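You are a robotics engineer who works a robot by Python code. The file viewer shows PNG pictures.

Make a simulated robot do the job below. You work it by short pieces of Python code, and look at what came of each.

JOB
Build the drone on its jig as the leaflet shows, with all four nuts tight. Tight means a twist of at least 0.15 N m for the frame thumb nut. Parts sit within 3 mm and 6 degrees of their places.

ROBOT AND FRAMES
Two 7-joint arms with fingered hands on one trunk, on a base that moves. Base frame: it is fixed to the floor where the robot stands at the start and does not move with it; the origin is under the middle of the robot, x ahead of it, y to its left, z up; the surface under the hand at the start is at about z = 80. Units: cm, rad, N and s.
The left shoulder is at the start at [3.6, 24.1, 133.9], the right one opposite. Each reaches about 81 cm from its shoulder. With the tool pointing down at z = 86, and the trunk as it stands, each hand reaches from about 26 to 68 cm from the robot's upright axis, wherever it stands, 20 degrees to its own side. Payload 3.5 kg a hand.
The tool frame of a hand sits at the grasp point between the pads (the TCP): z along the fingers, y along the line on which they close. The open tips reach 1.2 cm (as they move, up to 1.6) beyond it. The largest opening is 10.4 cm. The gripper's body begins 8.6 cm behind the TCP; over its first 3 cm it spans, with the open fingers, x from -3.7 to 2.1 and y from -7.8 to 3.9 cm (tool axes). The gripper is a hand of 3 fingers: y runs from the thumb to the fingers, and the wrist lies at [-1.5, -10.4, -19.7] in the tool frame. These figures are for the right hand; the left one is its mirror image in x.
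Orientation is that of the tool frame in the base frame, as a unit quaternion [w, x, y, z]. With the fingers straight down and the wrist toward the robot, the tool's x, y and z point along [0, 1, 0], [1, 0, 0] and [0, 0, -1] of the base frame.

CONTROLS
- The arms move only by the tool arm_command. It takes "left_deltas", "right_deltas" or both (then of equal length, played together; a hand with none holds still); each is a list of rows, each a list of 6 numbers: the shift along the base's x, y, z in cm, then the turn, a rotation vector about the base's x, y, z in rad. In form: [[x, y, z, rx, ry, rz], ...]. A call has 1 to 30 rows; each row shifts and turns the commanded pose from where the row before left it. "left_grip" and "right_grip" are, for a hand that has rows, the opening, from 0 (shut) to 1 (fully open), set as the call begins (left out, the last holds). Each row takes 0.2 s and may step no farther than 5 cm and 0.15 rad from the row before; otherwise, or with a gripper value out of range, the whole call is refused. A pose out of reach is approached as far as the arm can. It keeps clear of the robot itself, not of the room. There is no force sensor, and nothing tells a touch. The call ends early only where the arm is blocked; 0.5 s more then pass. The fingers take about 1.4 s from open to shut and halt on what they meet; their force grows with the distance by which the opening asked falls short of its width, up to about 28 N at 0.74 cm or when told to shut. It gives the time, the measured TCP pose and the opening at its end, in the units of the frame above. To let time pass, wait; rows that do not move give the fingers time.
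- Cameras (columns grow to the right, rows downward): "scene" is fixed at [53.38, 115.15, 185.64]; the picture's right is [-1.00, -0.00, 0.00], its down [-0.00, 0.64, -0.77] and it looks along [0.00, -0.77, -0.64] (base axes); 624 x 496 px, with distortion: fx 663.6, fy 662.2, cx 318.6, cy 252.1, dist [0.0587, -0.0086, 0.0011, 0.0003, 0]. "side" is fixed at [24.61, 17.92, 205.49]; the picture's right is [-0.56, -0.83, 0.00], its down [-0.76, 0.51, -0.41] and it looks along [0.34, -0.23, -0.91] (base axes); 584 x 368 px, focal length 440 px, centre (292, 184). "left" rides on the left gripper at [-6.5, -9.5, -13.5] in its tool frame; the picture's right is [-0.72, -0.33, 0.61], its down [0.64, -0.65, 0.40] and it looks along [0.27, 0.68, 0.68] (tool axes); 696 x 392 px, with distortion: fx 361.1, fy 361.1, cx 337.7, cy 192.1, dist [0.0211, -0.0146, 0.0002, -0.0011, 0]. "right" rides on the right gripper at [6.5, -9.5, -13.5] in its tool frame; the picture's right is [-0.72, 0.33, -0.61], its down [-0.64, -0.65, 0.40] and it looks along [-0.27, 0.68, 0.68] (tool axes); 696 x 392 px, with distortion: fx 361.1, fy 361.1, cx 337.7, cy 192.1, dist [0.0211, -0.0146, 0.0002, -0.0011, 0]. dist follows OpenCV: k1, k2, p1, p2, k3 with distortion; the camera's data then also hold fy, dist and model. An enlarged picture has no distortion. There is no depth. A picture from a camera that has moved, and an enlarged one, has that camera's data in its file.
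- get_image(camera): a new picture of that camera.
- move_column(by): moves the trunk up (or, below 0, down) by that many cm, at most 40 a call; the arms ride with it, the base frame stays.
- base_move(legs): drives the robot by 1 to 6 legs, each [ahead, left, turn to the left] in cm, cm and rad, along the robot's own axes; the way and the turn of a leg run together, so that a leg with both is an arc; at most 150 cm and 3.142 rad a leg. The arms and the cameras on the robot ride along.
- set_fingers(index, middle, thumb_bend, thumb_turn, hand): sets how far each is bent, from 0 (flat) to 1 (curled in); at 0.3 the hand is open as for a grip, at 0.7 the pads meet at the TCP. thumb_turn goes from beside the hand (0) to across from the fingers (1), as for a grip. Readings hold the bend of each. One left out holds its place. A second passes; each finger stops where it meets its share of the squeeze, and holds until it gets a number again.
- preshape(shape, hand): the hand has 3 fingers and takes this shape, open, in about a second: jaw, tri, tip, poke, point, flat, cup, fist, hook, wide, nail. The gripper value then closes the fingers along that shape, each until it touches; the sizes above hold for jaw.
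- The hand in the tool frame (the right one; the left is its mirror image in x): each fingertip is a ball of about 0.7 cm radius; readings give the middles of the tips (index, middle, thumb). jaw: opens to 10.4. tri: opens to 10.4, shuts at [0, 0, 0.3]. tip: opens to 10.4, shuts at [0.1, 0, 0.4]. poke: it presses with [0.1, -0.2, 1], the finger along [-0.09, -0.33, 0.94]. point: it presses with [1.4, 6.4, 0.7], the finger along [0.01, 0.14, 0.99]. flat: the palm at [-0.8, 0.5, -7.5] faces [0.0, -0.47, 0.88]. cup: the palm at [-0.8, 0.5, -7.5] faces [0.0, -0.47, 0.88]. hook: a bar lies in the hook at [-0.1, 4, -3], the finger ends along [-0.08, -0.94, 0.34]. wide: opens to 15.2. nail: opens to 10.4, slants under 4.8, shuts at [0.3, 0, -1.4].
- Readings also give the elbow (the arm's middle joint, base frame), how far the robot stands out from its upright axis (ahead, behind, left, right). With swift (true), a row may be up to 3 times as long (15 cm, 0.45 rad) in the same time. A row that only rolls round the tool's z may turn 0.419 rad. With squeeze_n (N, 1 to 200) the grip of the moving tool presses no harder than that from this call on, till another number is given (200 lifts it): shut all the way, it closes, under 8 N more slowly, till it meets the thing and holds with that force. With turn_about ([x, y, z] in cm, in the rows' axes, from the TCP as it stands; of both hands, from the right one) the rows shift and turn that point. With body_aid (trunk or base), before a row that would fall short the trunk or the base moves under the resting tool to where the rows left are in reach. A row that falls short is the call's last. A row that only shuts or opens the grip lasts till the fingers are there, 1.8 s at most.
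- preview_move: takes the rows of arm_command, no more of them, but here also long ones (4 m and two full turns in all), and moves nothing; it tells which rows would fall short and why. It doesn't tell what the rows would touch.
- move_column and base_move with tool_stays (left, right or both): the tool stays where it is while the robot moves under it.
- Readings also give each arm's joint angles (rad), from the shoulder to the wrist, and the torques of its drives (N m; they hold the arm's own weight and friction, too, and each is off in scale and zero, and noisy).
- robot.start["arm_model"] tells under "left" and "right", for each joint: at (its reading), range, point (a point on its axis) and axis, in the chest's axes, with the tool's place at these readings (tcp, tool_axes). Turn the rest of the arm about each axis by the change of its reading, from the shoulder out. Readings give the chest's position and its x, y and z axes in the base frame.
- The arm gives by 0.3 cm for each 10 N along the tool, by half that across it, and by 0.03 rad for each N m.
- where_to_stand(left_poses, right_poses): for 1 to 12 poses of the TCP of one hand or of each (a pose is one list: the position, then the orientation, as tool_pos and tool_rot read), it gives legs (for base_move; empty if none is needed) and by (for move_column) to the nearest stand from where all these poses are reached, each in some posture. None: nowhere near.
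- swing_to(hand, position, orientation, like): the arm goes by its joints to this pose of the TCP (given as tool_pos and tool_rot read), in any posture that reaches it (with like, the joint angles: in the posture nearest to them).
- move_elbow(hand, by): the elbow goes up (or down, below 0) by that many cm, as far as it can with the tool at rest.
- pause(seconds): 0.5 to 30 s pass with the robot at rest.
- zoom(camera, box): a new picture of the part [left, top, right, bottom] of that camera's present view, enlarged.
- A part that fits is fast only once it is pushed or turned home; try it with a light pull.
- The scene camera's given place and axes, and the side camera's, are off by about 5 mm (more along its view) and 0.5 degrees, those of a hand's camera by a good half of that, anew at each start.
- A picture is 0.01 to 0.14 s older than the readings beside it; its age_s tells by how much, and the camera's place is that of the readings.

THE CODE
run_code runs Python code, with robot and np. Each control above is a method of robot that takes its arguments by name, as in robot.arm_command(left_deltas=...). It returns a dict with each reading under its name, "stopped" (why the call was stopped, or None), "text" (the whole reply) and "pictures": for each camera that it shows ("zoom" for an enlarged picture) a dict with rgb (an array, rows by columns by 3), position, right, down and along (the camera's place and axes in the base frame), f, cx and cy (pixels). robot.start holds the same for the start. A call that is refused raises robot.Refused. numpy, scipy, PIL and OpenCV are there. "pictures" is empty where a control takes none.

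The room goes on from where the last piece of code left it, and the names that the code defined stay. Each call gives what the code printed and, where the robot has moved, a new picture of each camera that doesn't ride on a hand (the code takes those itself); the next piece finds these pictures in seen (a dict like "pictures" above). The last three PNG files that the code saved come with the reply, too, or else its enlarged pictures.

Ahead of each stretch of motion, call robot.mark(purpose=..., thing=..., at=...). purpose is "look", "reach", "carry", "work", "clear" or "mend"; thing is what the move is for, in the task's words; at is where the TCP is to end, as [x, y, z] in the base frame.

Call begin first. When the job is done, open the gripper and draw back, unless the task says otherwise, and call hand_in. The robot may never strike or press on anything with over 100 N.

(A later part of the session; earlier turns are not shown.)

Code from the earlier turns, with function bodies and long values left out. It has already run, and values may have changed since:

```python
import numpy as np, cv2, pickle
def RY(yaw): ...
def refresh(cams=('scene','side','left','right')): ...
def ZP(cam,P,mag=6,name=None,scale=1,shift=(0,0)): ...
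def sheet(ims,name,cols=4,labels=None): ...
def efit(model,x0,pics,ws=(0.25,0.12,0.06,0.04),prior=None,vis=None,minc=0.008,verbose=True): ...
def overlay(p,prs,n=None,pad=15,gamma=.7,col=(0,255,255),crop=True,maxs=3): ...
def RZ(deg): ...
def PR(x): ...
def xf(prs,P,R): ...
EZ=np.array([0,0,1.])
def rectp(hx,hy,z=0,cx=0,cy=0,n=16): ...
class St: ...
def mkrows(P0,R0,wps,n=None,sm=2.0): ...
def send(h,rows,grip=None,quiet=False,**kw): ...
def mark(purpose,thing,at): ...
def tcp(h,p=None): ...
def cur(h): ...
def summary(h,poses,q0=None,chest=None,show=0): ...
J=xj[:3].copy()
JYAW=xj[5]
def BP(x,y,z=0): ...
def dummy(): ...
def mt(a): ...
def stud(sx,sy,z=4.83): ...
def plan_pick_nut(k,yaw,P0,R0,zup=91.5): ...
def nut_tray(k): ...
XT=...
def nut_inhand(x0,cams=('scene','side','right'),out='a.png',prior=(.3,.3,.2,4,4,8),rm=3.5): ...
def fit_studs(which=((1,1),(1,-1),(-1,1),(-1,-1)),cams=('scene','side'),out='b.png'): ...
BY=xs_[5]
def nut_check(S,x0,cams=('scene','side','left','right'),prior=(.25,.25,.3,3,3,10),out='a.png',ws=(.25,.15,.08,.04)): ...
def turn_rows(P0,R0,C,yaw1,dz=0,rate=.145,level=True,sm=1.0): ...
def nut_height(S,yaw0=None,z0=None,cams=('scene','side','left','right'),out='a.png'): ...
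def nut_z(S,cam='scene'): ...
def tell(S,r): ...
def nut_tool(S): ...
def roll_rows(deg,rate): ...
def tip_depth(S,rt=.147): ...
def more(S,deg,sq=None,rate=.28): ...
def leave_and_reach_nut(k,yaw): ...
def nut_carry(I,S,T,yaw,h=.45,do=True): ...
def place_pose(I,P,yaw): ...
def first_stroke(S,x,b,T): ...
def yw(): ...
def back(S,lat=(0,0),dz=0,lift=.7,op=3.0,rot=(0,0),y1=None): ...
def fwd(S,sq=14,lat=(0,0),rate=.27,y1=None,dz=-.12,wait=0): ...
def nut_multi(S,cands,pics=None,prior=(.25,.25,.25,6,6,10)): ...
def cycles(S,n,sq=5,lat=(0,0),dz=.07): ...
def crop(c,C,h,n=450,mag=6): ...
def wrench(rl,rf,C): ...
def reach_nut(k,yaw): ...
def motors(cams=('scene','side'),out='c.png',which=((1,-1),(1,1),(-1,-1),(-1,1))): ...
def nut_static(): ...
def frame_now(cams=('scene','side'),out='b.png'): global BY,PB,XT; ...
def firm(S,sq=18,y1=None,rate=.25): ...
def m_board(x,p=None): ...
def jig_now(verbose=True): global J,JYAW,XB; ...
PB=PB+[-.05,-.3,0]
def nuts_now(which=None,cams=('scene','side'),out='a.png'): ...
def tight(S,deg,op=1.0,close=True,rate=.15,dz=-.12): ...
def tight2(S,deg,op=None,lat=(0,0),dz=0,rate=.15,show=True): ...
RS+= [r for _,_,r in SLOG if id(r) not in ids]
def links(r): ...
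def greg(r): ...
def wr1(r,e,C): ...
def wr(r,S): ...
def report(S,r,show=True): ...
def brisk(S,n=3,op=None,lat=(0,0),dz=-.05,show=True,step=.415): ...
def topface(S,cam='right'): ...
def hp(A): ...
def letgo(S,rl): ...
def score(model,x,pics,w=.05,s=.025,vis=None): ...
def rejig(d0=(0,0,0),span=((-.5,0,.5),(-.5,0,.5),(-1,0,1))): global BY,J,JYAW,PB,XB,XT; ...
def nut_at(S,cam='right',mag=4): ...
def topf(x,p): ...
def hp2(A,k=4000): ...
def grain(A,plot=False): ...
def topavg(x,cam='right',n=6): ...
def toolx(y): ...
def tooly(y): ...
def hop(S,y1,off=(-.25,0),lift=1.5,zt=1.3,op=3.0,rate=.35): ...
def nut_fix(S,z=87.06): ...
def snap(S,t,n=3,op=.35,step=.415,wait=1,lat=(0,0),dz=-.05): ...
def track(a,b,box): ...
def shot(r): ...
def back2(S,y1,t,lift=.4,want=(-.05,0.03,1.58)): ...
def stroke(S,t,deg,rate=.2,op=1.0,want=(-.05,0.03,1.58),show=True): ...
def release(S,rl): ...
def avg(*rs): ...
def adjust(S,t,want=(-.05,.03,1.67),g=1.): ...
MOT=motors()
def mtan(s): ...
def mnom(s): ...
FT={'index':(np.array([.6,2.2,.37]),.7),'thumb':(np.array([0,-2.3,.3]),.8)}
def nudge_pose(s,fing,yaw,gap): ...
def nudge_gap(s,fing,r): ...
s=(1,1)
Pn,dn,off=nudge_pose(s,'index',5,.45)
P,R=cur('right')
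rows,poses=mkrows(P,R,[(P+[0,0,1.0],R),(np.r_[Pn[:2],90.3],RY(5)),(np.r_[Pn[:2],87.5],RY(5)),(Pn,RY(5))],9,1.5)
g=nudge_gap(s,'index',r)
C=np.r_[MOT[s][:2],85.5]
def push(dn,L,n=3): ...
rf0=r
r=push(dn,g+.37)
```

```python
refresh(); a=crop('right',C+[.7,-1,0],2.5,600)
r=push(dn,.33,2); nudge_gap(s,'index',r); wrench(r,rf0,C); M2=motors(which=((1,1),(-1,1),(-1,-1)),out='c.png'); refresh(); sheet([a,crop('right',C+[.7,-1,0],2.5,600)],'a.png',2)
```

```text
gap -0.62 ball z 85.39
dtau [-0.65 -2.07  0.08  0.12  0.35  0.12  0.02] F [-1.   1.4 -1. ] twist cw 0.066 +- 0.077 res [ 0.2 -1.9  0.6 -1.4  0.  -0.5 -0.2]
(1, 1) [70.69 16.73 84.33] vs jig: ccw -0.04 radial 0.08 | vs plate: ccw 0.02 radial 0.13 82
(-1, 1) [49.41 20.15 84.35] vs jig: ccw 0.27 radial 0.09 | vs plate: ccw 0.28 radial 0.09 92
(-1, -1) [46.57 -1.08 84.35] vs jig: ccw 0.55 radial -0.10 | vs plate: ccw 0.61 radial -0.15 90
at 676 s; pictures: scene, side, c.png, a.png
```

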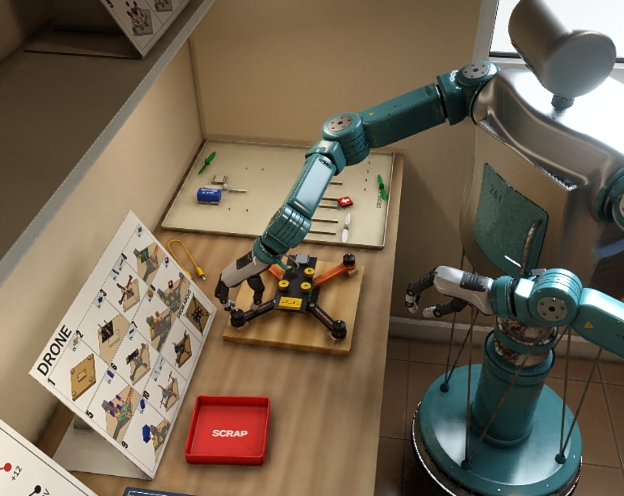

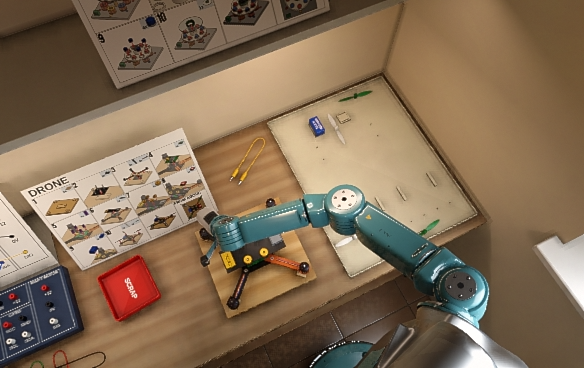

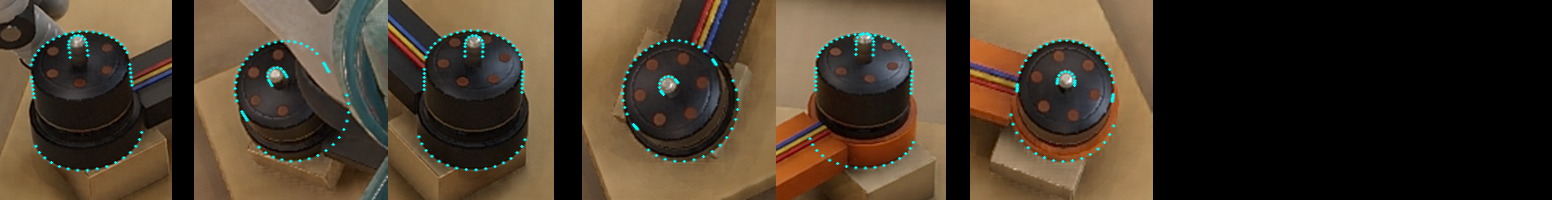

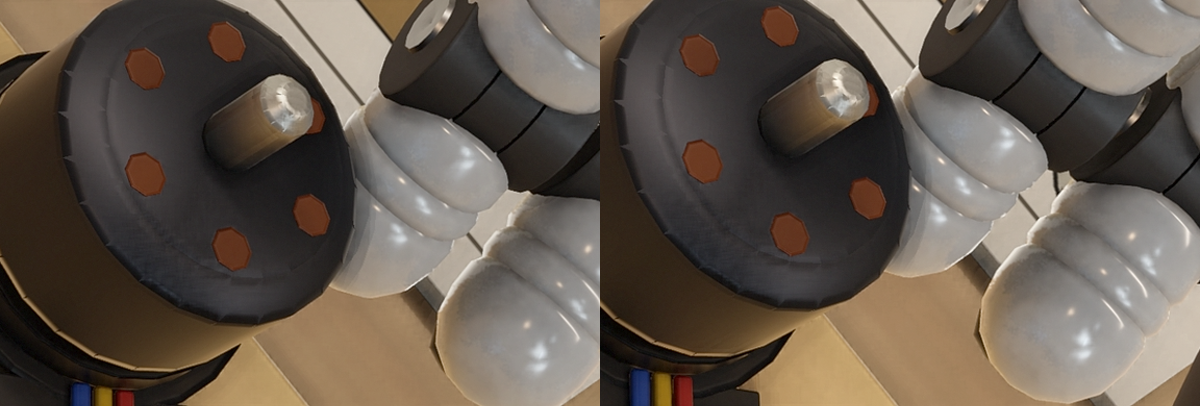

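```python
def frame_fit(cams=('scene','side','left'),out='b.png'):
    """bottom-plate pose from the four nuts and the plate's edges; heights held"""
    global PB,BY,XT
    refresh(cams); pics=[ZP(c,PB+[0,0,3.0],6 if c!='left' else 3) for c in cams]
    def m(x,p=None):
        P,R=PR(x); o=[]; q=rectp(4.8,4.8)
        for a in(1,-1):
            for b in(1,-1): o+=[('circ',(a*2.4,b*2.4,5.0),EZ,1.07,20)]
        return xf(o+[q[1],q[3]],P,R)
    cand=[]
    for a in(-.7,0,.7):
        x=efit(m,np.r_[PB[:2],83.46,0,0,BY+a],pics,ws=(.15,.08,.04),prior=[.1,.1,0,0,0,.7],verbose=False); cand.append((score(m,x,pics,.05,.02),x))
    print([(round(c[0]),c[1][[0,1,5]].round(2)) for c in cand]); x=max(cand,key=lambda c:c[0])[1]
    Rd=RZ(x[5]-BY); XT=np.r_[x[:3]+Rd@(XT[:3]-PB),XT[3],XT[4],XT[5]+x[5]-BY]; PB=x[:3].copy(); BY=x[5]; print('plate vs jig',(x-np.r_[J+[0,0,.3],0,0,JYAW]).round(2))
    if out: sheet([overlay(p,m(x),(600,500)) for p in pics],out,3)
print(PB,BY,JYAW)
frame_fit(('scene','side')); M2=motors()
```

```text
[58.347  7.984 83.46 ] -9.764330206666925 -9.534295946820967
[(93, array([58.38,  8.1 , -8.67])), (92, array([58.38,  8.1 , -8.66])), (92, array([58.38,  8.1 , -8.66]))]
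plate vs jig [-0.01  0.08  0.02  0.    0.    0.87]
(1, -1) [67.06 -4.04 84.41] vs jig: ccw 0.06 radial -0.15 | vs plate: ccw -0.21 radial -0.08 42
(1, 1) [70.69 16.73 84.33] vs jig: ccw -0.04 radial 0.08 | vs plate: ccw -0.34 radial 0.04 83
(-1, -1) [46.57 -1.08 84.35] vs jig: ccw 0.55 radial -0.10 | vs plate: ccw 0.40 radial -0.05 88
(-1, 1) [49.41 20.15 84.35] vs jig: ccw 0.27 radial 0.09 | vs plate: ccw 0.08 radial 0.02 93
at 676 s; pictures: b.png, c.png
```

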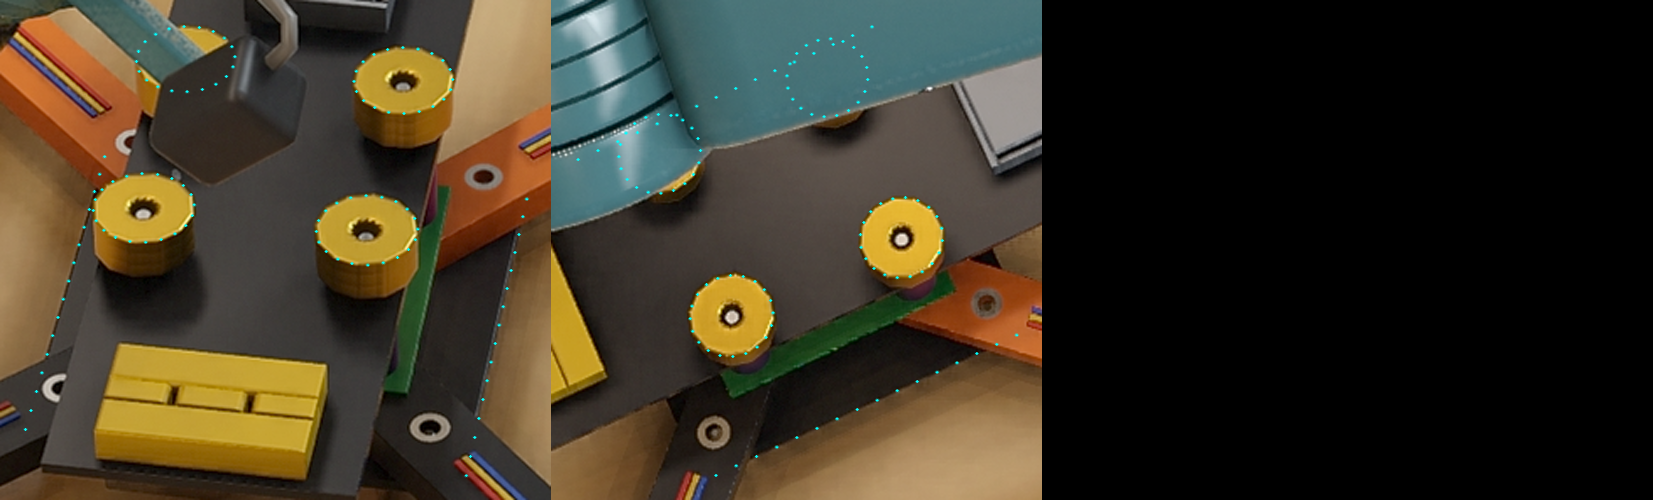

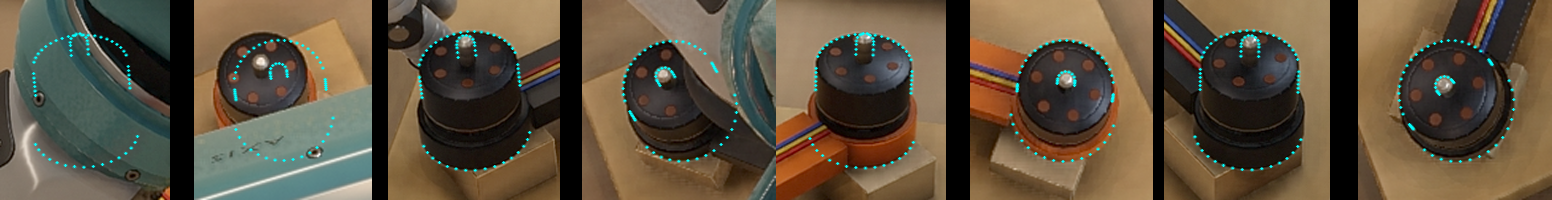

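```python
r=push(dn,.33,2); nudge_gap(s,'index',r); wrench(r,rf0,C); pics=rejig((0,0,0),((0,),(0,),(0,))); frame_fit(('scene','side'),out=None); M2=motors(which=((1,1),(-1,1),(-1,-1)))
```

```text
gap -0.89 ball z 85.46
dtau [-0.14 -3.68  0.05  1.31  0.71  0.5  -0.01] F [-3.2  2.7  0.2] twist cw 0.010 +- 0.077 res [ 0.8 -1.9 -0.5 -1.4  0.2 -0.4 -0.2]
[(145, array([58.35,  8.02, -9.55]))]
jig moved in all [ 0.77 -0.07] -1.15
[(92, array([58.38,  8.12, -8.47])), (91, array([58.38,  8.12, -8.49])), (91, array([58.38,  8.12, -8.44]))]
plate vs jig [-0.    0.1   0.02  0.    0.    1.03]
(1, 1) [70.66 16.8  84.36] vs jig: ccw 0.02 radial 0.09 | vs plate: ccw -0.33 radial 0.04 85
(-1, 1) [49.4  20.13 84.34] vs jig: ccw 0.28 radial 0.08 | vs plate: ccw 0.07 radial -0.00 96
(-1, -1) [46.58 -1.1  84.34] vs jig: ccw 0.57 radial -0.10 | vs plate: ccw 0.39 radial -0.04 92
at 677 s; pictures: scene, side, c.png
```

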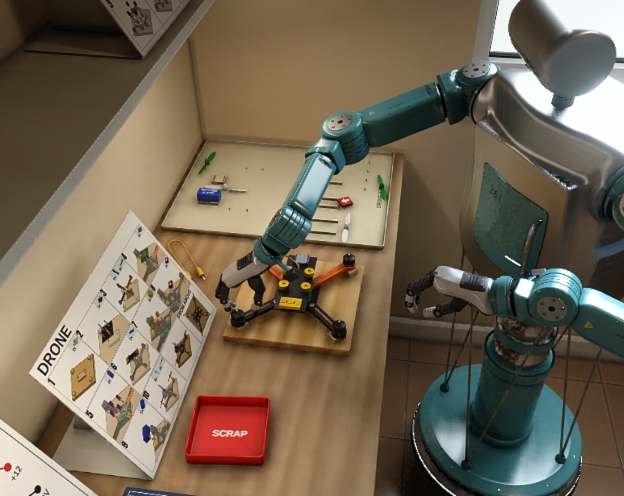

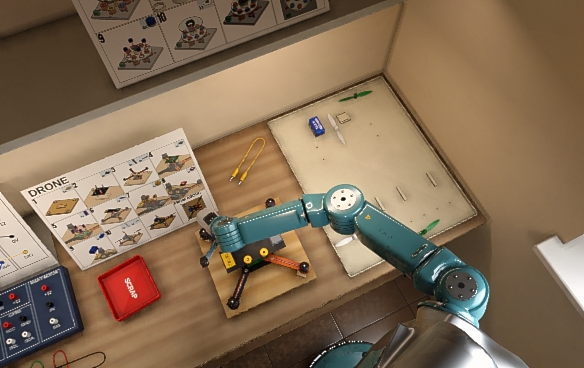

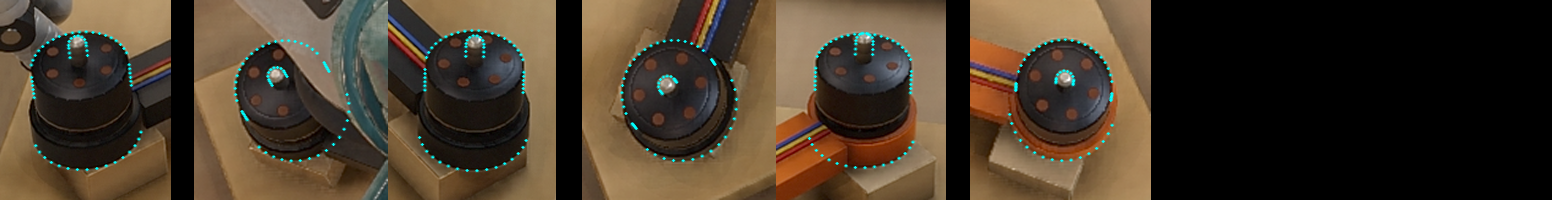

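```python
S=(1,1); P,R=cur('right'); y1=-36; Pt=np.r_[stud(*S)[:2],87.06+1.58]-.05*toolx(y1)
wps=[(P-dn*.9,R),(np.r_[(P-dn*.9)[:2],90.4],RY(0)),(np.r_[Pt[:2],90.4],RY(y1)),(Pt+[0,0,.6],RY(y1))]
rows,poses=mkrows(P,R,wps,11,1.0); print(np.array([p for p,_ in poses]).round(1).tolist()); _=summary('right',poses)
mark('mend','frame thumb nut',list(Pt))
r=send('right',rows,quiet=True); tell(S,r); t,x,p=nut_fix(S); dummy()
```

```text
[[69.9, 14.1, 86.4], [70.0, 14.0, 89.0], [69.5, 13.7, 90.4], [68.3, 13.2, 90.4], [67.1, 12.7, 90.4], [65.9, 12.2, 90.4], [64.7, 11.7, 90.4], [63.5, 11.2, 90.4], [62.3, 10.6, 90.4], [61.3, 10.2, 90.1], [61.1, 10.1, 89.2]]
minElbZ 110 roomElb 24.4 roomWr 20.1 chest 24.9 jm [1.5 0.7 1.1 1.1 2.2 0.1 0.9] err 0.000 maxstep 0.10 end [ 1.36  0.35 -1.43  1.45  0.69 -1.89  2.06] [ 47. -13. 110.]
t 680.0 tcp-stud [-0.23  0.07  2.28] ang [  0.4  -0.2 -35.6] w 2.95 elb 110 q6 -1.90 tq [-0.53, -0.12, 0.01] 
(1, 1) right xyz [61.14  9.9  86.76] faces world 19.6 [(27, np.float64(21.1)), (28, np.float64(17.7)), (32, np.float64(19.6))]
   in tool [0.02 0.19 2.32]  by stud [0.06 0.23 2.32]
at 680 s; pictures: scene, side, z.png
```

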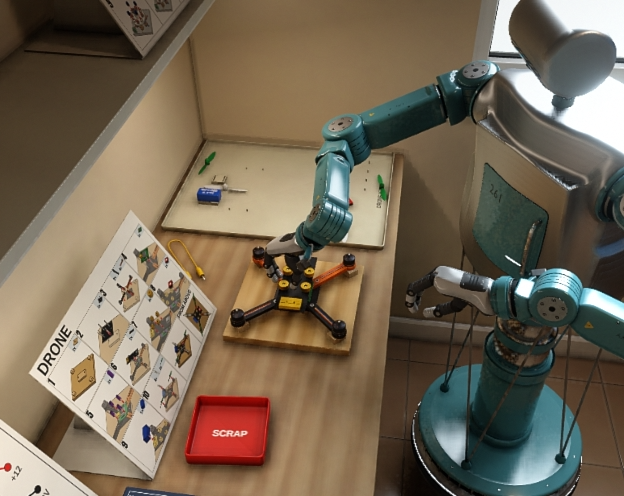

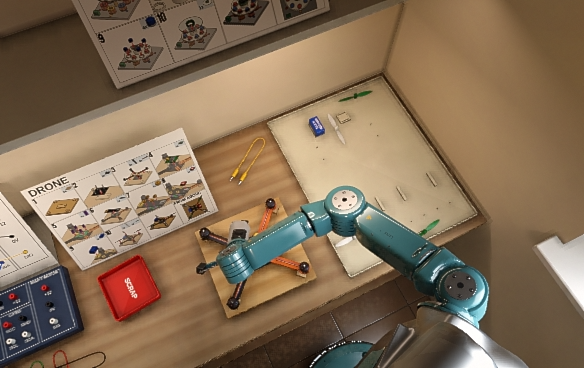

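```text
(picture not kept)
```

```python
def lower(S,t,want=(-.03,.03,1.57),g=.8):
    P,R=cur('right'); l=R@np.r_[t[0]-want[0],t[1]-want[1],0]*g; dz=want[2]-t[2]
    r=send('right',[[float(l[0]),float(l[1]),float(dz*.6),0,0,0],[0,0,float(dz*.4),0,0,0]],quiet=True); tell(S,r); return nut_fix(S)[0]
t=lower(S,t,want=(.04,.03,1.6)); dummy()
```

```text
t 680.7 tcp-stud [ 0.01 -0.06  1.49] ang [  0.3  -0.1 -35.6] w 2.95 elb 110 q6 -1.88 tq [-0.56, -0.16, 0.06] 
(1, 1) right xyz [61.23  9.9  86.71] faces world 20.4 [(30, np.float64(21.0)), (30, np.float64(18.4)), (31, np.float64(20.4))]
   in tool [ 0.07 -0.05  1.52]  by stud [ 0.04 -0.04  1.52]
at 681 s; pictures: scene, side, z.png
```

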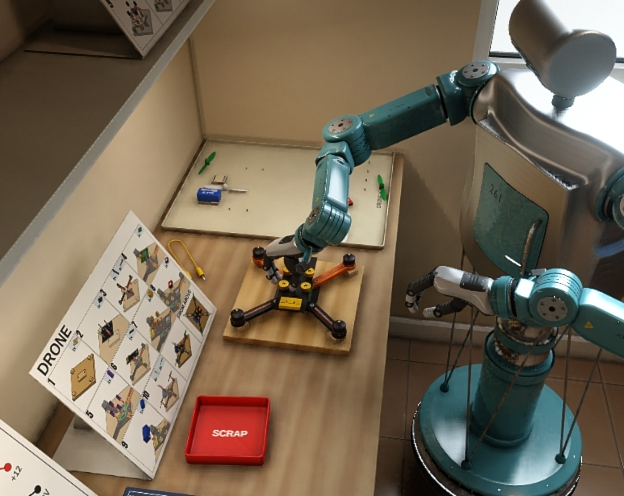

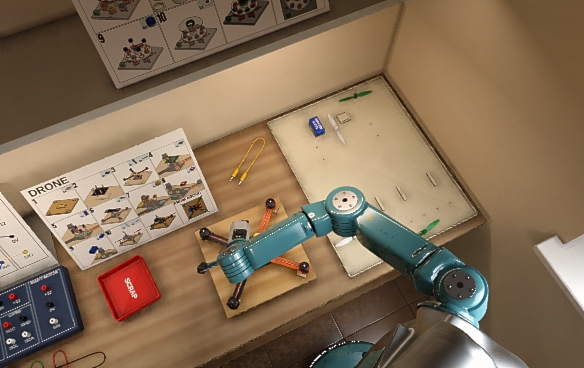

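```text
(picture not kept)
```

```python
mark('mend','frame thumb nut',list(np.r_[stud(*S)[:2],88.62]))
rf0=St.r; Cn=np.r_[stud(*S)[:2],88.3]
rl=stroke(S,t,-20,rate=.12,op=1.0,want=(.07,-.03,1.55)); wrench(rl,rf0,Cn)
```

```text
t 683.3 tcp-stud [-0.01 -0.06  1.62] ang [  0.    0.1 -15.9] w 1.45 elb 111 q6 -1.70 tq [-0.64, -0.1, 0.07] 
   tips [[0.58, 1.38, 0.4], [-1.09, 1.14, 0.31], [0.14, -1.6, 0.26]]
   Ftool [ 0.1 -0.3 -1.8] cw 0.00+-0.06
   in tool [-0.02  0.02  1.62] faces: world 21.6 hand 7.5 [22, 22, 23]
   tip depth 0.241 (far edge -0.060, width 0.30, side 0.02)
dtau [-0.05 -0.39  1.11 -0.06 -0.08  0.06  0.01] F [0.  0.4 1. ] twist cw 0.004 +- 0.073 res [-1.1 -0.3  1.9 -0.7  0.1 -0.1 -0.2]
at 683 s; pictures: scene, side, a.png
```

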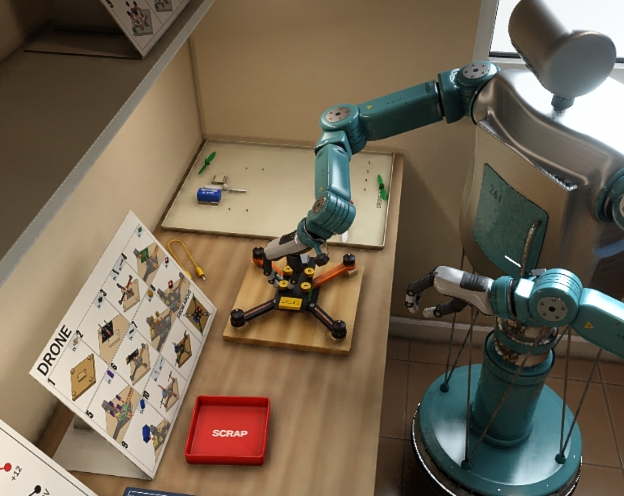

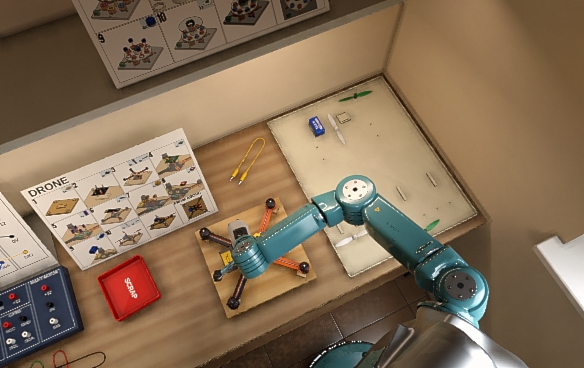

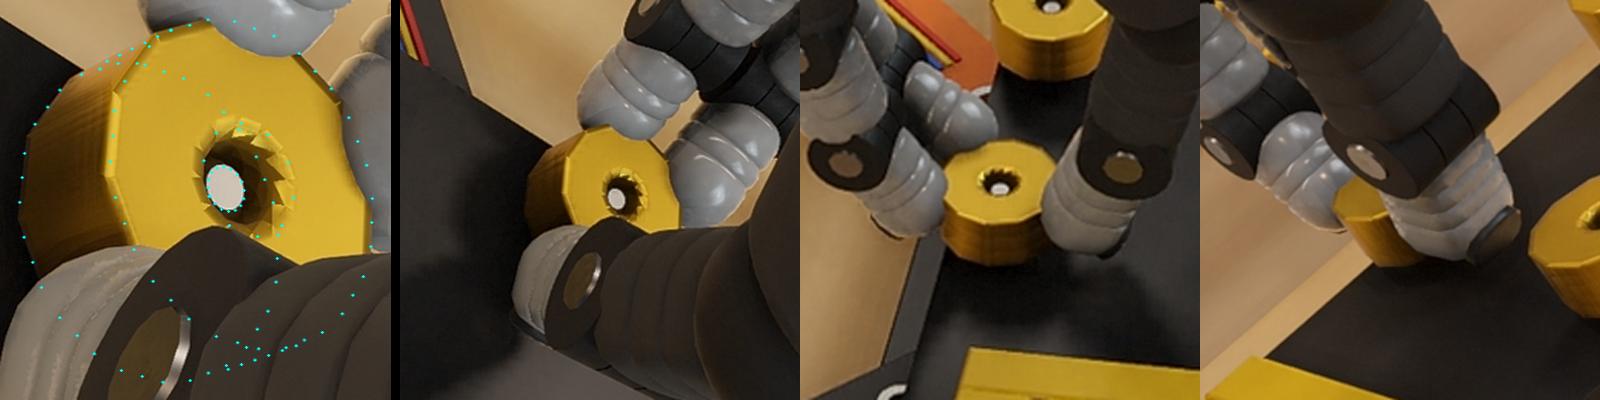

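```python
rl=send('right',roll_rows(22,.13),quiet=True); report(S,rl)
```

```text
t 684.5 tcp-stud [-0.1  0.   1.6] ang [ 0.2 -0.2  6. ] w 1.33 elb 112 q6 -1.43 tq [-0.56, -0.04, -0.05] 
   tips [[0.63, 1.36, 0.51], [-1.09, 1.14, 0.31], [0.16, -1.48, 0.33]]
   Ftool [-0.8 -0.2 -0.8] cw -0.10+-0.06
   in tool [-0.03 -0.02  1.5 ] faces: world 8.5 hand 2.5 [17, 16, 19]
   tip depth 0.255 (far edge -0.075, width 0.31, side -0.02)
at 685 s; pictures: scene, side, a.png
```

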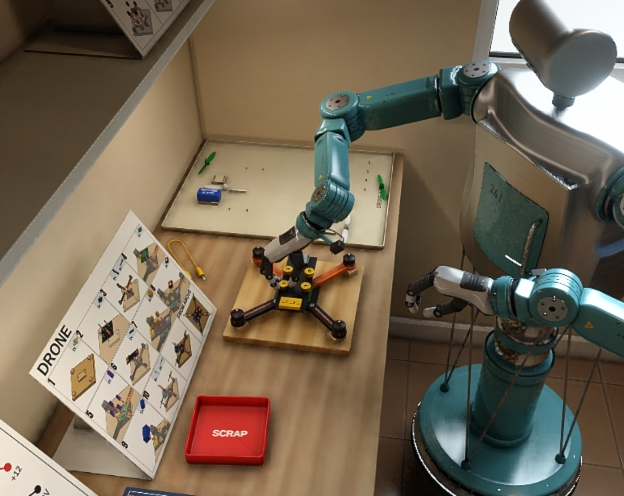

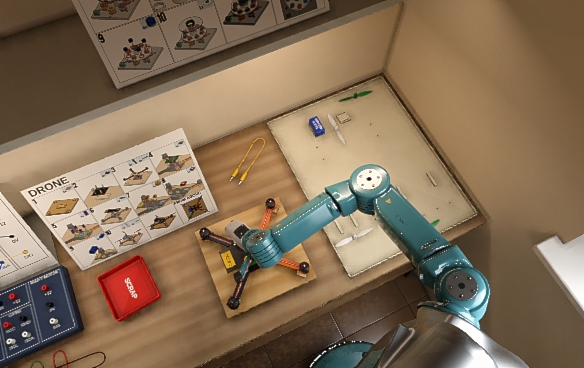

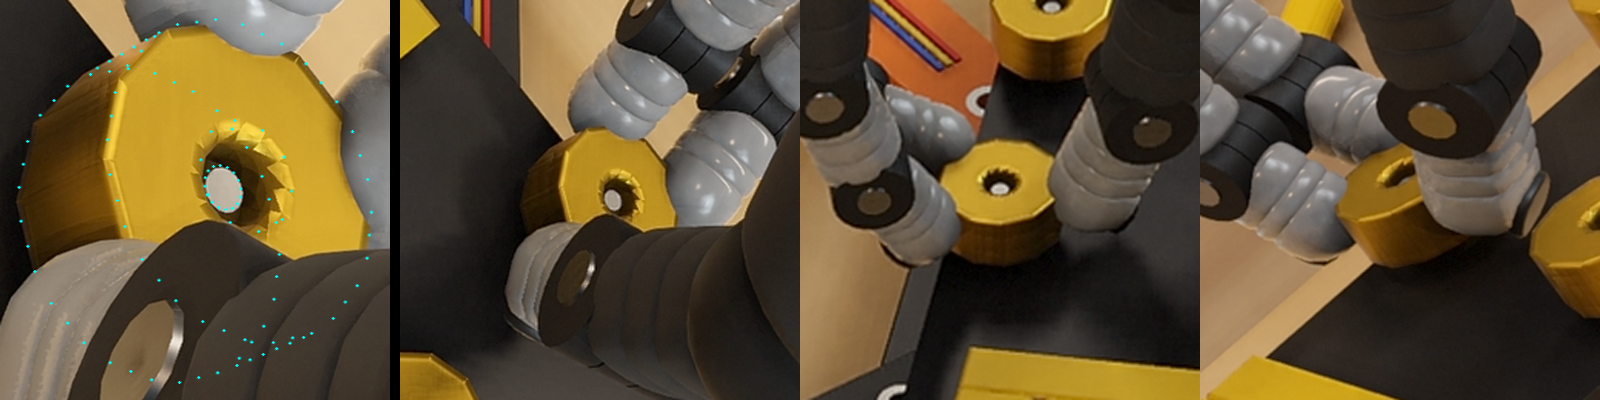

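```python
rl=send('right',roll_rows(55,.2),quiet=True); report(S,rl,False)
if abs(rl['right_fingertips'][2][0])<.4 and rl['right_width']>1.0:
    rl=send('right',roll_rows(72,.22),quiet=True); report(S,rl)
```

```text
t 686.2 tcp-stud [-0.16 -0.01  1.51] ang [ 0.3  0.2 61.2] w 1.39 elb 114 q6 -0.76 tq [-0.43, 0.35, -0.13] 
   tips [[0.67, 1.31, 0.4], [-1.06, 1.25, 0.33], [-0.2, -1.62, 0.31]]
   Ftool [-2.1 -1.4 -1.5] cw -0.13+-0.06
   in tool [-0.17 -0.08  1.57] faces: world 17.3 hand 16.1 [17, 16, 17]
   tip depth 0.199 (far edge -0.025, width 0.30, side 0.07)
t 688.0 tcp-stud [-0.14 -0.26  1.53] ang [ -0.3  -0.  133.4] w 1.4 elb 113 q6 -1.43 tq [0.49, 0.19, 0.01] 
   tips [[0.53, 1.39, 0.31], [-1.06, 1.25, 0.33], [-0.11, -1.51, 0.19]]
   Ftool [-1.  -0.1 -0.1] cw -0.03+-0.06
   in tool [-0.2  -0.    1.55] faces: world 23.6 hand 10.1 [23, 17, 23]
   tip depth 0.268 (far edge -0.085, width 0.30, side -0.01)
at 688 s; pictures: scene, side, a.png
```

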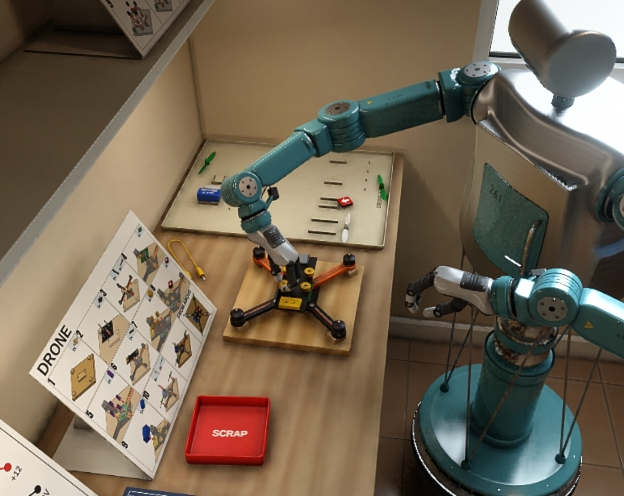

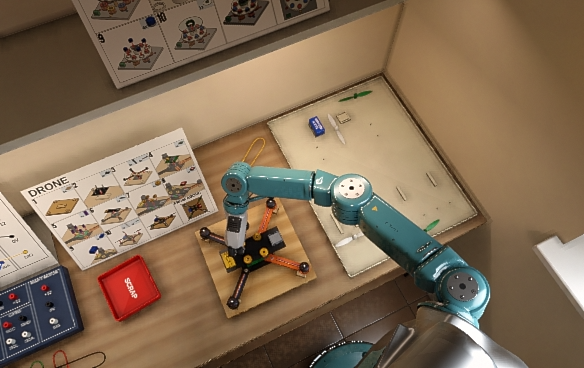

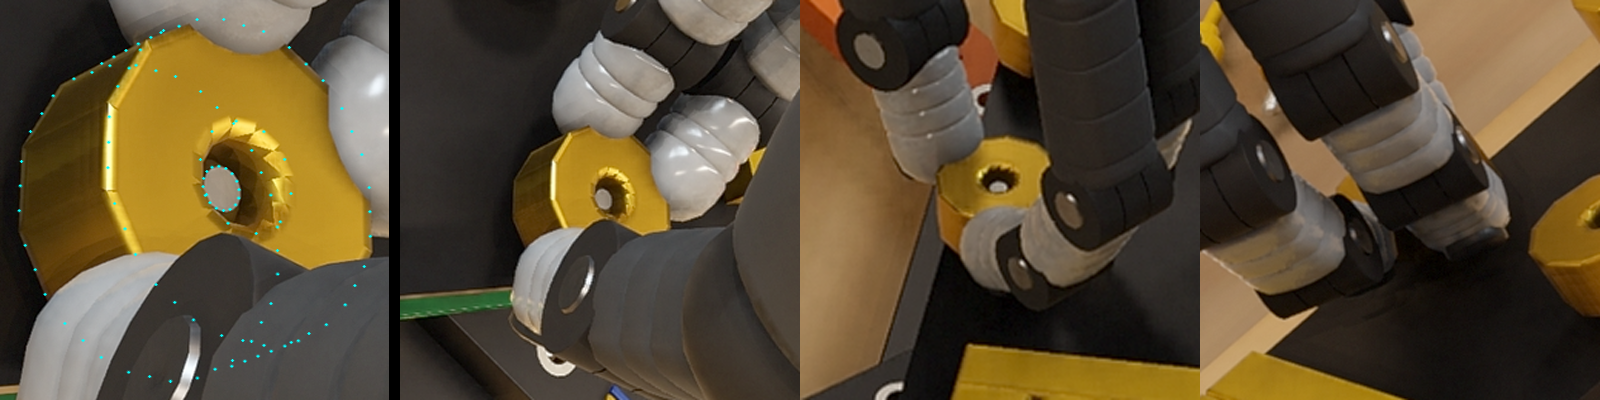

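```python
t=release(S,rl); d,_,im=tip_depth(S); frame_fit(('scene','side'),out=None); MOT=motors()
```

```text
dtau [ 0.74 -0.2  -0.18  0.42 -0.13  0.27 -0.07] F [ 0.9  0.9 -0.1] twist cw -0.053 +- 0.071 res [ 0.8 -0.  -0.9  1.4 -0.6  0.2  0.3]
   Ftool [ 0.3  0.  -0.3] cw 0.02+-0.06
(1, 1) right xyz [61.1   9.95 87.12] faces world 23.1 [(42, np.float64(23.2)), (28, np.float64(15.1)), (42, np.float64(23.1))]
   in tool [-0.22  0.    1.6 ]  by stud [-0.33  0.09  1.6 ]
   in tool [-0.19 -0.04  1.54] faces: world 23.3 hand 10.0 [43, 29, 43]
   tip depth 0.275 (far edge -0.090, width 0.29, side -0.01)
[(104, array([58.4 ,  8.06, -9.09])), (104, array([58.4 ,  8.06, -9.08])), (106, array([58.4 ,  8.06, -9.05]))]
plate vs jig [0.01 0.04 0.02 0.   0.   0.46]
(1, -1) [67.57 -3.84 84.34] vs jig: ccw 0.59 radial -0.01 | vs plate: ccw 0.44 radial 0.01 68
(1, 1) [70.75 16.64 84.35] vs jig: ccw -0.16 radial 0.07 | vs plate: ccw -0.30 radial 0.04 88
(-1, -1) [46.55 -1.07 84.34] vs jig: ccw 0.52 radial -0.09 | vs plate: ccw 0.43 radial -0.05 93
(-1, 1) [49.48 20.15 84.34] vs jig: ccw 0.21 radial 0.05 | vs plate: ccw 0.12 radial 0.02 91
at 689 s; pictures: scene, side, c.png
```

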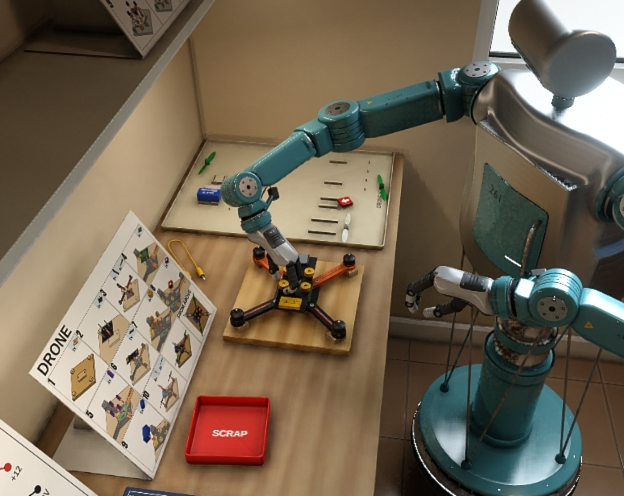

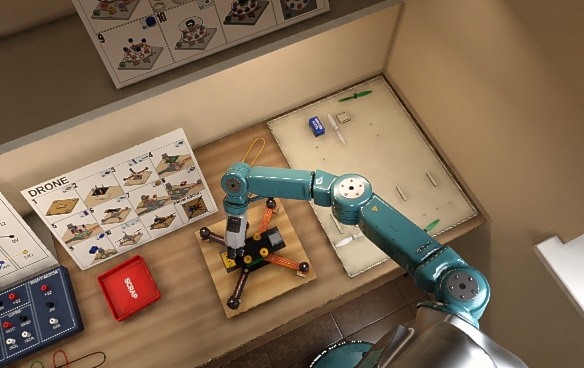

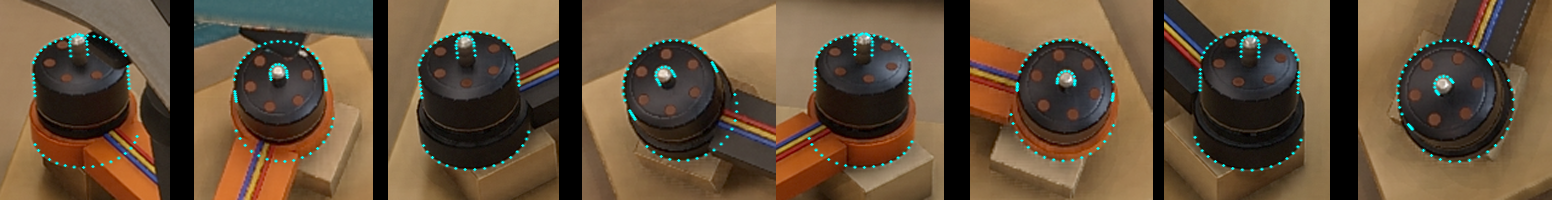

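```python
s=(1,1); yn=125; Pn,dn,off=nudge_pose(s,'thumb',yn,.3); P,R=cur('right')
# the fingers stand on the far side of the bell, so the hand opens wider on the way
FT['thumb']=(np.array([0,-3.05,.3]),.8); Pn,dn,off=nudge_pose(s,'thumb',yn,.3)
rows,poses=mkrows(P,R,[(P+[0,0,1.7],R),(np.r_[Pn[:2],90.3],RY(yn)),(np.r_[Pn[:2],88.],RY(yn)),(Pn,RY(yn))],10,1.0)
print(np.array([p for p,_ in poses]).round(1).tolist(),off); _=summary('right',poses)
print([(round(r_['right_width'],1),r_['right_fingertips'][2][1]) for r_ in RS if 4<r_['right_width']<5][:8]); dummy()
```

```text
[[61.0, 9.9, 89.6], [62.0, 10.7, 90.4], [63.6, 11.9, 90.3], [65.2, 13.1, 90.3], [66.8, 14.3, 90.3], [68.4, 15.6, 90.3], [70.0, 16.7, 90.2], [70.4, 17.1, 88.8], [70.4, 17.1, 86.8], [70.4, 17.1, 85.8]] -0.3038885843682212
minElbZ 111 roomElb 25.2 roomWr 19.5 chest 23.0 jm [1.5 0.6 1.2 0.4 0.8 0.5 1.3] err 0.217 maxstep 0.31 end [ 1.35  0.16 -0.9   0.43  1.51 -1.38 -1.64] [ 46.  -8. 111.]
[(4.7, -3.14), (4.7, -3.14), (4.7, -3.12), (4.7, -3.12), (4.7, -3.12), (4.7, -3.12), (4.7, -3.12), (4.7, -3.24)]
at 689 s; pictures: z.png
```

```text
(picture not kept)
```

```python
FT['thumb']=(np.array([0,-2.3,.3]),.8); yn=80; Pn,dn,off=nudge_pose(s,'thumb',yn,.3)
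rows,poses=mkrows(P,R,[(P+[0,0,1.7],R),(np.r_[Pn[:2],90.3],RY(yn)),(np.r_[Pn[:2],88.],RY(yn)),(Pn,RY(yn))],12,1.0)
print(np.array([p for p,_ in poses]).round(1).tolist(),off); sm_=summary('right',poses)
assert sm_[:,10].max()<.02 and np.abs(np.array(rows)[:,3:]).max()<.15
mark('mend','black arm',list(Pn))
r=send('right',rows,quiet=True); g=nudge_gap(s,'thumb',r); refresh(); C=np.r_[MOT[s][:2],85.5]; rf0=r
sheet([crop('scene',C,5,450),crop('side',C,5,450),crop('right',C,5,450),crop('left',C,5,450)],'a.png',4)
```

```text
[[61.1, 9.9, 89.9], [62.2, 10.6, 90.4], [63.5, 11.4, 90.3], [64.7, 12.2, 90.3], [66.0, 12.9, 90.3], [67.3, 13.7, 90.3], [68.6, 14.5, 90.3], [69.9, 15.2, 90.3], [71.1, 16.0, 90.3], [72.3, 16.7, 90.1], [72.6, 16.9, 87.4], [72.6, 16.9, 85.8]] -0.3038885843682212
minElbZ 112 roomElb 25.9 roomWr 19.5 chest 22.1 jm [1.4 0.5 1.2 0.2 0.9 0.6 1.4] err 0.050 maxstep 0.17 end [ 1.41  0.16 -1.23  0.33  1.75 -0.96 -1.03] [ 46.  -7. 112.]
Traceback (most recent call last):
  File "code281", line 4, in <module>
    assert sm_[:,10].max()<.02 and np.abs(np.array(rows)[:,3:]).max()<.15
           ^^^^^^^^^^^^^^^^^^^^^^^^^^^^^^^^^^^^^^^^^^^^^^^^^^^^^^^^^^^^^^
AssertionError
at 689 s; pictures: none, as the robot has not moved
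```

```python
yn=25; Pn,dn,off=nudge_pose(s,'index',yn,.2)
rows,poses=mkrows(P,R,[(P+[0,0,1.7],RY(128)),(np.r_[Pn[:2],90.3],RY(yn+15)),(np.r_[Pn[:2],88.],RY(yn)),(Pn,RY(yn))],None,1.0)
print(len(rows),np.array([p for p,_ in poses]).round(1).tolist(),off); sm_=summary('right',poses)
assert sm_[:,10].max()<.02
mark('mend','black arm',list(Pn))
r=send('right',rows,quiet=True); g=nudge_gap(s,'index',r); refresh(); C=np.r_[MOT[s][:2],85.5]; rf0=r
sheet([crop('scene',C,5,450),crop('side',C,5,450),crop('right',C,5,450),crop('left',C,5,450)],'a.png',4)
```

```text
17 [[61.0, 9.9, 89.7], [61.5, 10.1, 90.4], [62.2, 10.3, 90.4], [63.0, 10.6, 90.3], [63.7, 10.9, 90.3], [64.5, 11.2, 90.3], [65.2, 11.4, 90.3], [66.0, 11.7, 90.3], [66.7, 12.0, 90.3], [67.5, 12.3, 90.3], [68.2, 12.5, 90.3], [69.0, 12.8, 90.3], [69.7, 13.1, 90.3], [70.3, 13.3, 90.0], [70.3, 13.3, 89.0], [70.3, 13.3, 87.5], [70.3, 13.3, 85.9]] -0.3038885843682212
minElbZ 113 roomElb 27.0 roomWr 19.6 chest 27.2 jm [1.4 0.9 0.8 0.9 0.9 0.6 1.5] err 0.000 maxstep 0.21 end [ 1.52  0.47 -1.76  1.19  0.94 -0.84  1.04] [ 49. -16. 114.]
gap 0.08 ball z 85.55
at 693 s; pictures: scene, side, a.png
```

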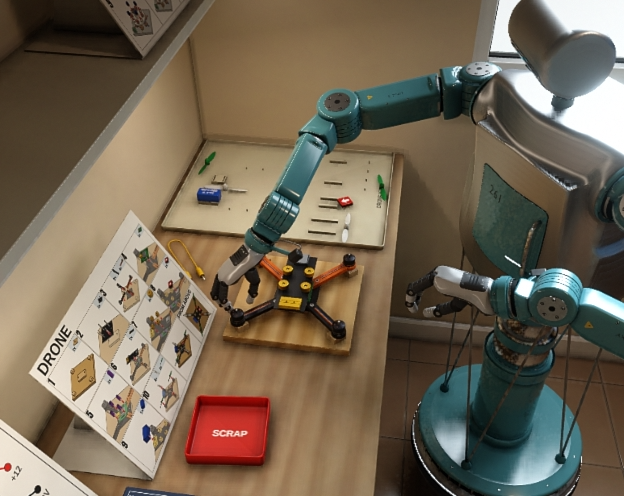

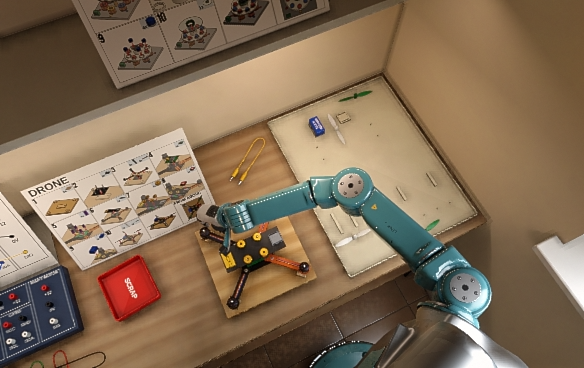

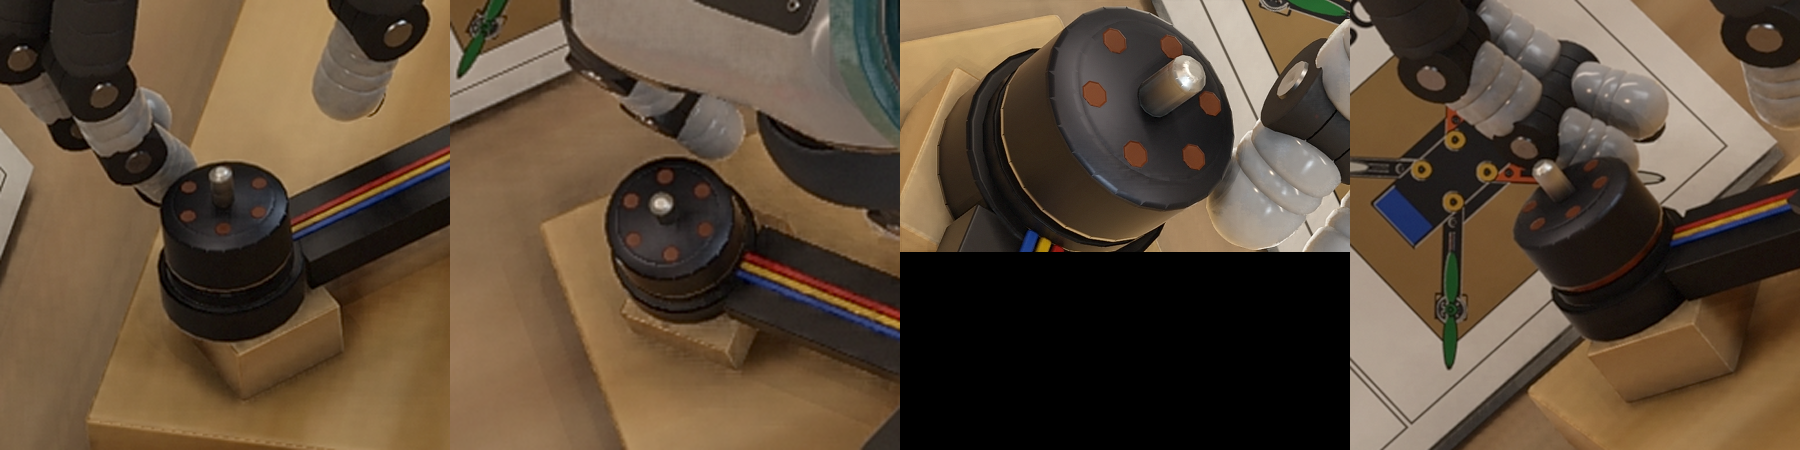

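```python
r=push(dn,.6); nudge_gap(s,'index',r); wrench(r,rf0,C); frame_fit(('scene','side'),out=None); M2=motors()
```

```text
gap -0.45 ball z 85.56
dtau [ 0.55 -1.1   0.04  1.11  0.3   0.08 -0.01] F [-3.2 -0.5  2.1] twist cw 0.020 +- 0.078 res [ 0.6 -0.5 -0.9  0.3 -0.3 -0.2  0.1]
[(106, array([58.38,  8.09, -8.68])), (107, array([58.38,  8.09, -8.68])), (106, array([58.38,  8.09, -8.68]))]
plate vs jig [-0.01  0.08  0.02  0.    0.    0.82]
(1, -1) [66.98 -4.33 84.36] vs jig: ccw -0.17 radial 0.04 | vs plate: ccw -0.43 radial 0.11 18
(1, 1) [70.64 16.81 84.36] vs jig: ccw 0.04 radial 0.08 | vs plate: ccw -0.24 radial 0.04 95
(-1, -1) [46.58 -1.1  84.34] vs jig: ccw 0.56 radial -0.09 | vs plate: ccw 0.41 radial -0.05 102
(-1, 1) [49.44 20.17 84.34] vs jig: ccw 0.23 radial 0.09 | vs plate: ccw 0.05 radial 0.02 97
at 694 s; pictures: scene, side, c.png
```

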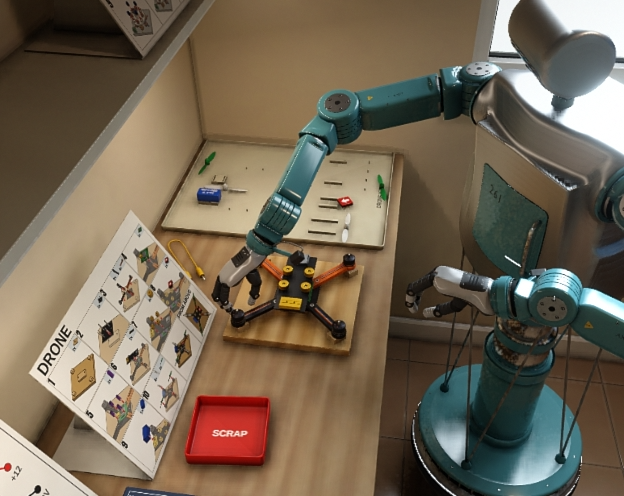

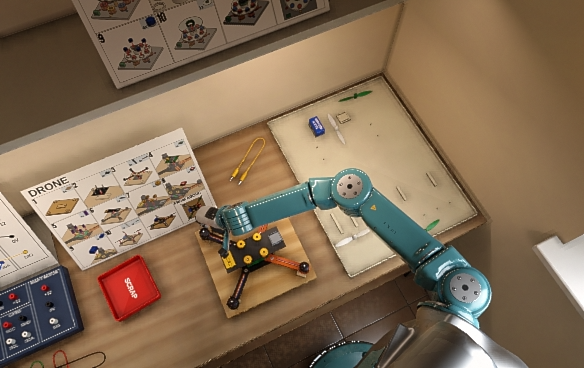

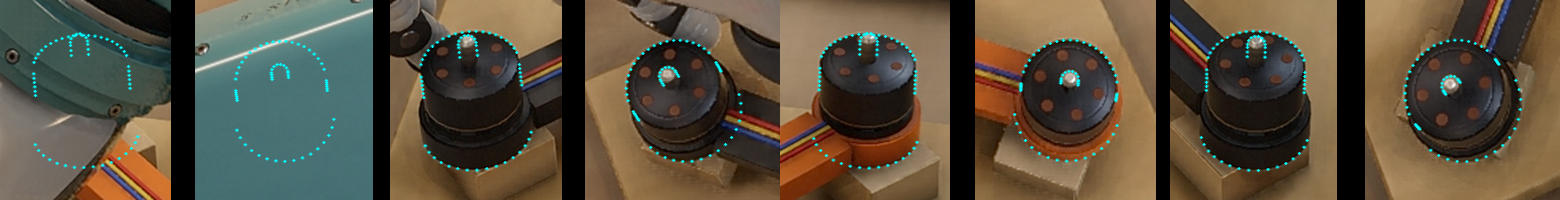

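```python
r=push(dn,.3,2); nudge_gap(s,'index',r); wrench(r,rf0,C); pics=rejig((0,0,0),((0,),(0,),(0,))); frame_fit(('scene','side'),out=None); M2=motors(which=((1,1),(-1,1),(-1,-1)))
```

```text
gap -0.77 ball z 85.54
dtau [ 0.24 -1.04  0.07  0.85  0.25  0.14 -0.02] F [-2.2  0.1  1.1] twist cw -0.014 +- 0.078 res [ 0.4 -0.4 -0.5  0.  -0.1 -0.1  0. ]
[(145, array([58.35,  8.02, -9.55]))]
jig moved in all [ 0.77 -0.07] -1.15
[(105, array([58.38,  8.1 , -8.63])), (107, array([58.38,  8.1 , -8.62])), (105, array([58.38,  8.1 , -8.63]))]
plate vs jig [-0.    0.08  0.02  0.    0.    0.89]
(1, 1) [70.46 17.05 84.36] vs jig: ccw 0.33 radial 0.08 | vs plate: ccw 0.03 radial 0.03 89
(-1, 1) [49.43 20.16 84.34] vs jig: ccw 0.24 radial 0.08 | vs plate: ccw 0.05 radial 0.02 93
(-1, -1) [46.58 -1.1  84.34] vs jig: ccw 0.58 radial -0.09 | vs plate: ccw 0.41 radial -0.05 97
at 695 s; pictures: scene, side, c.png
```

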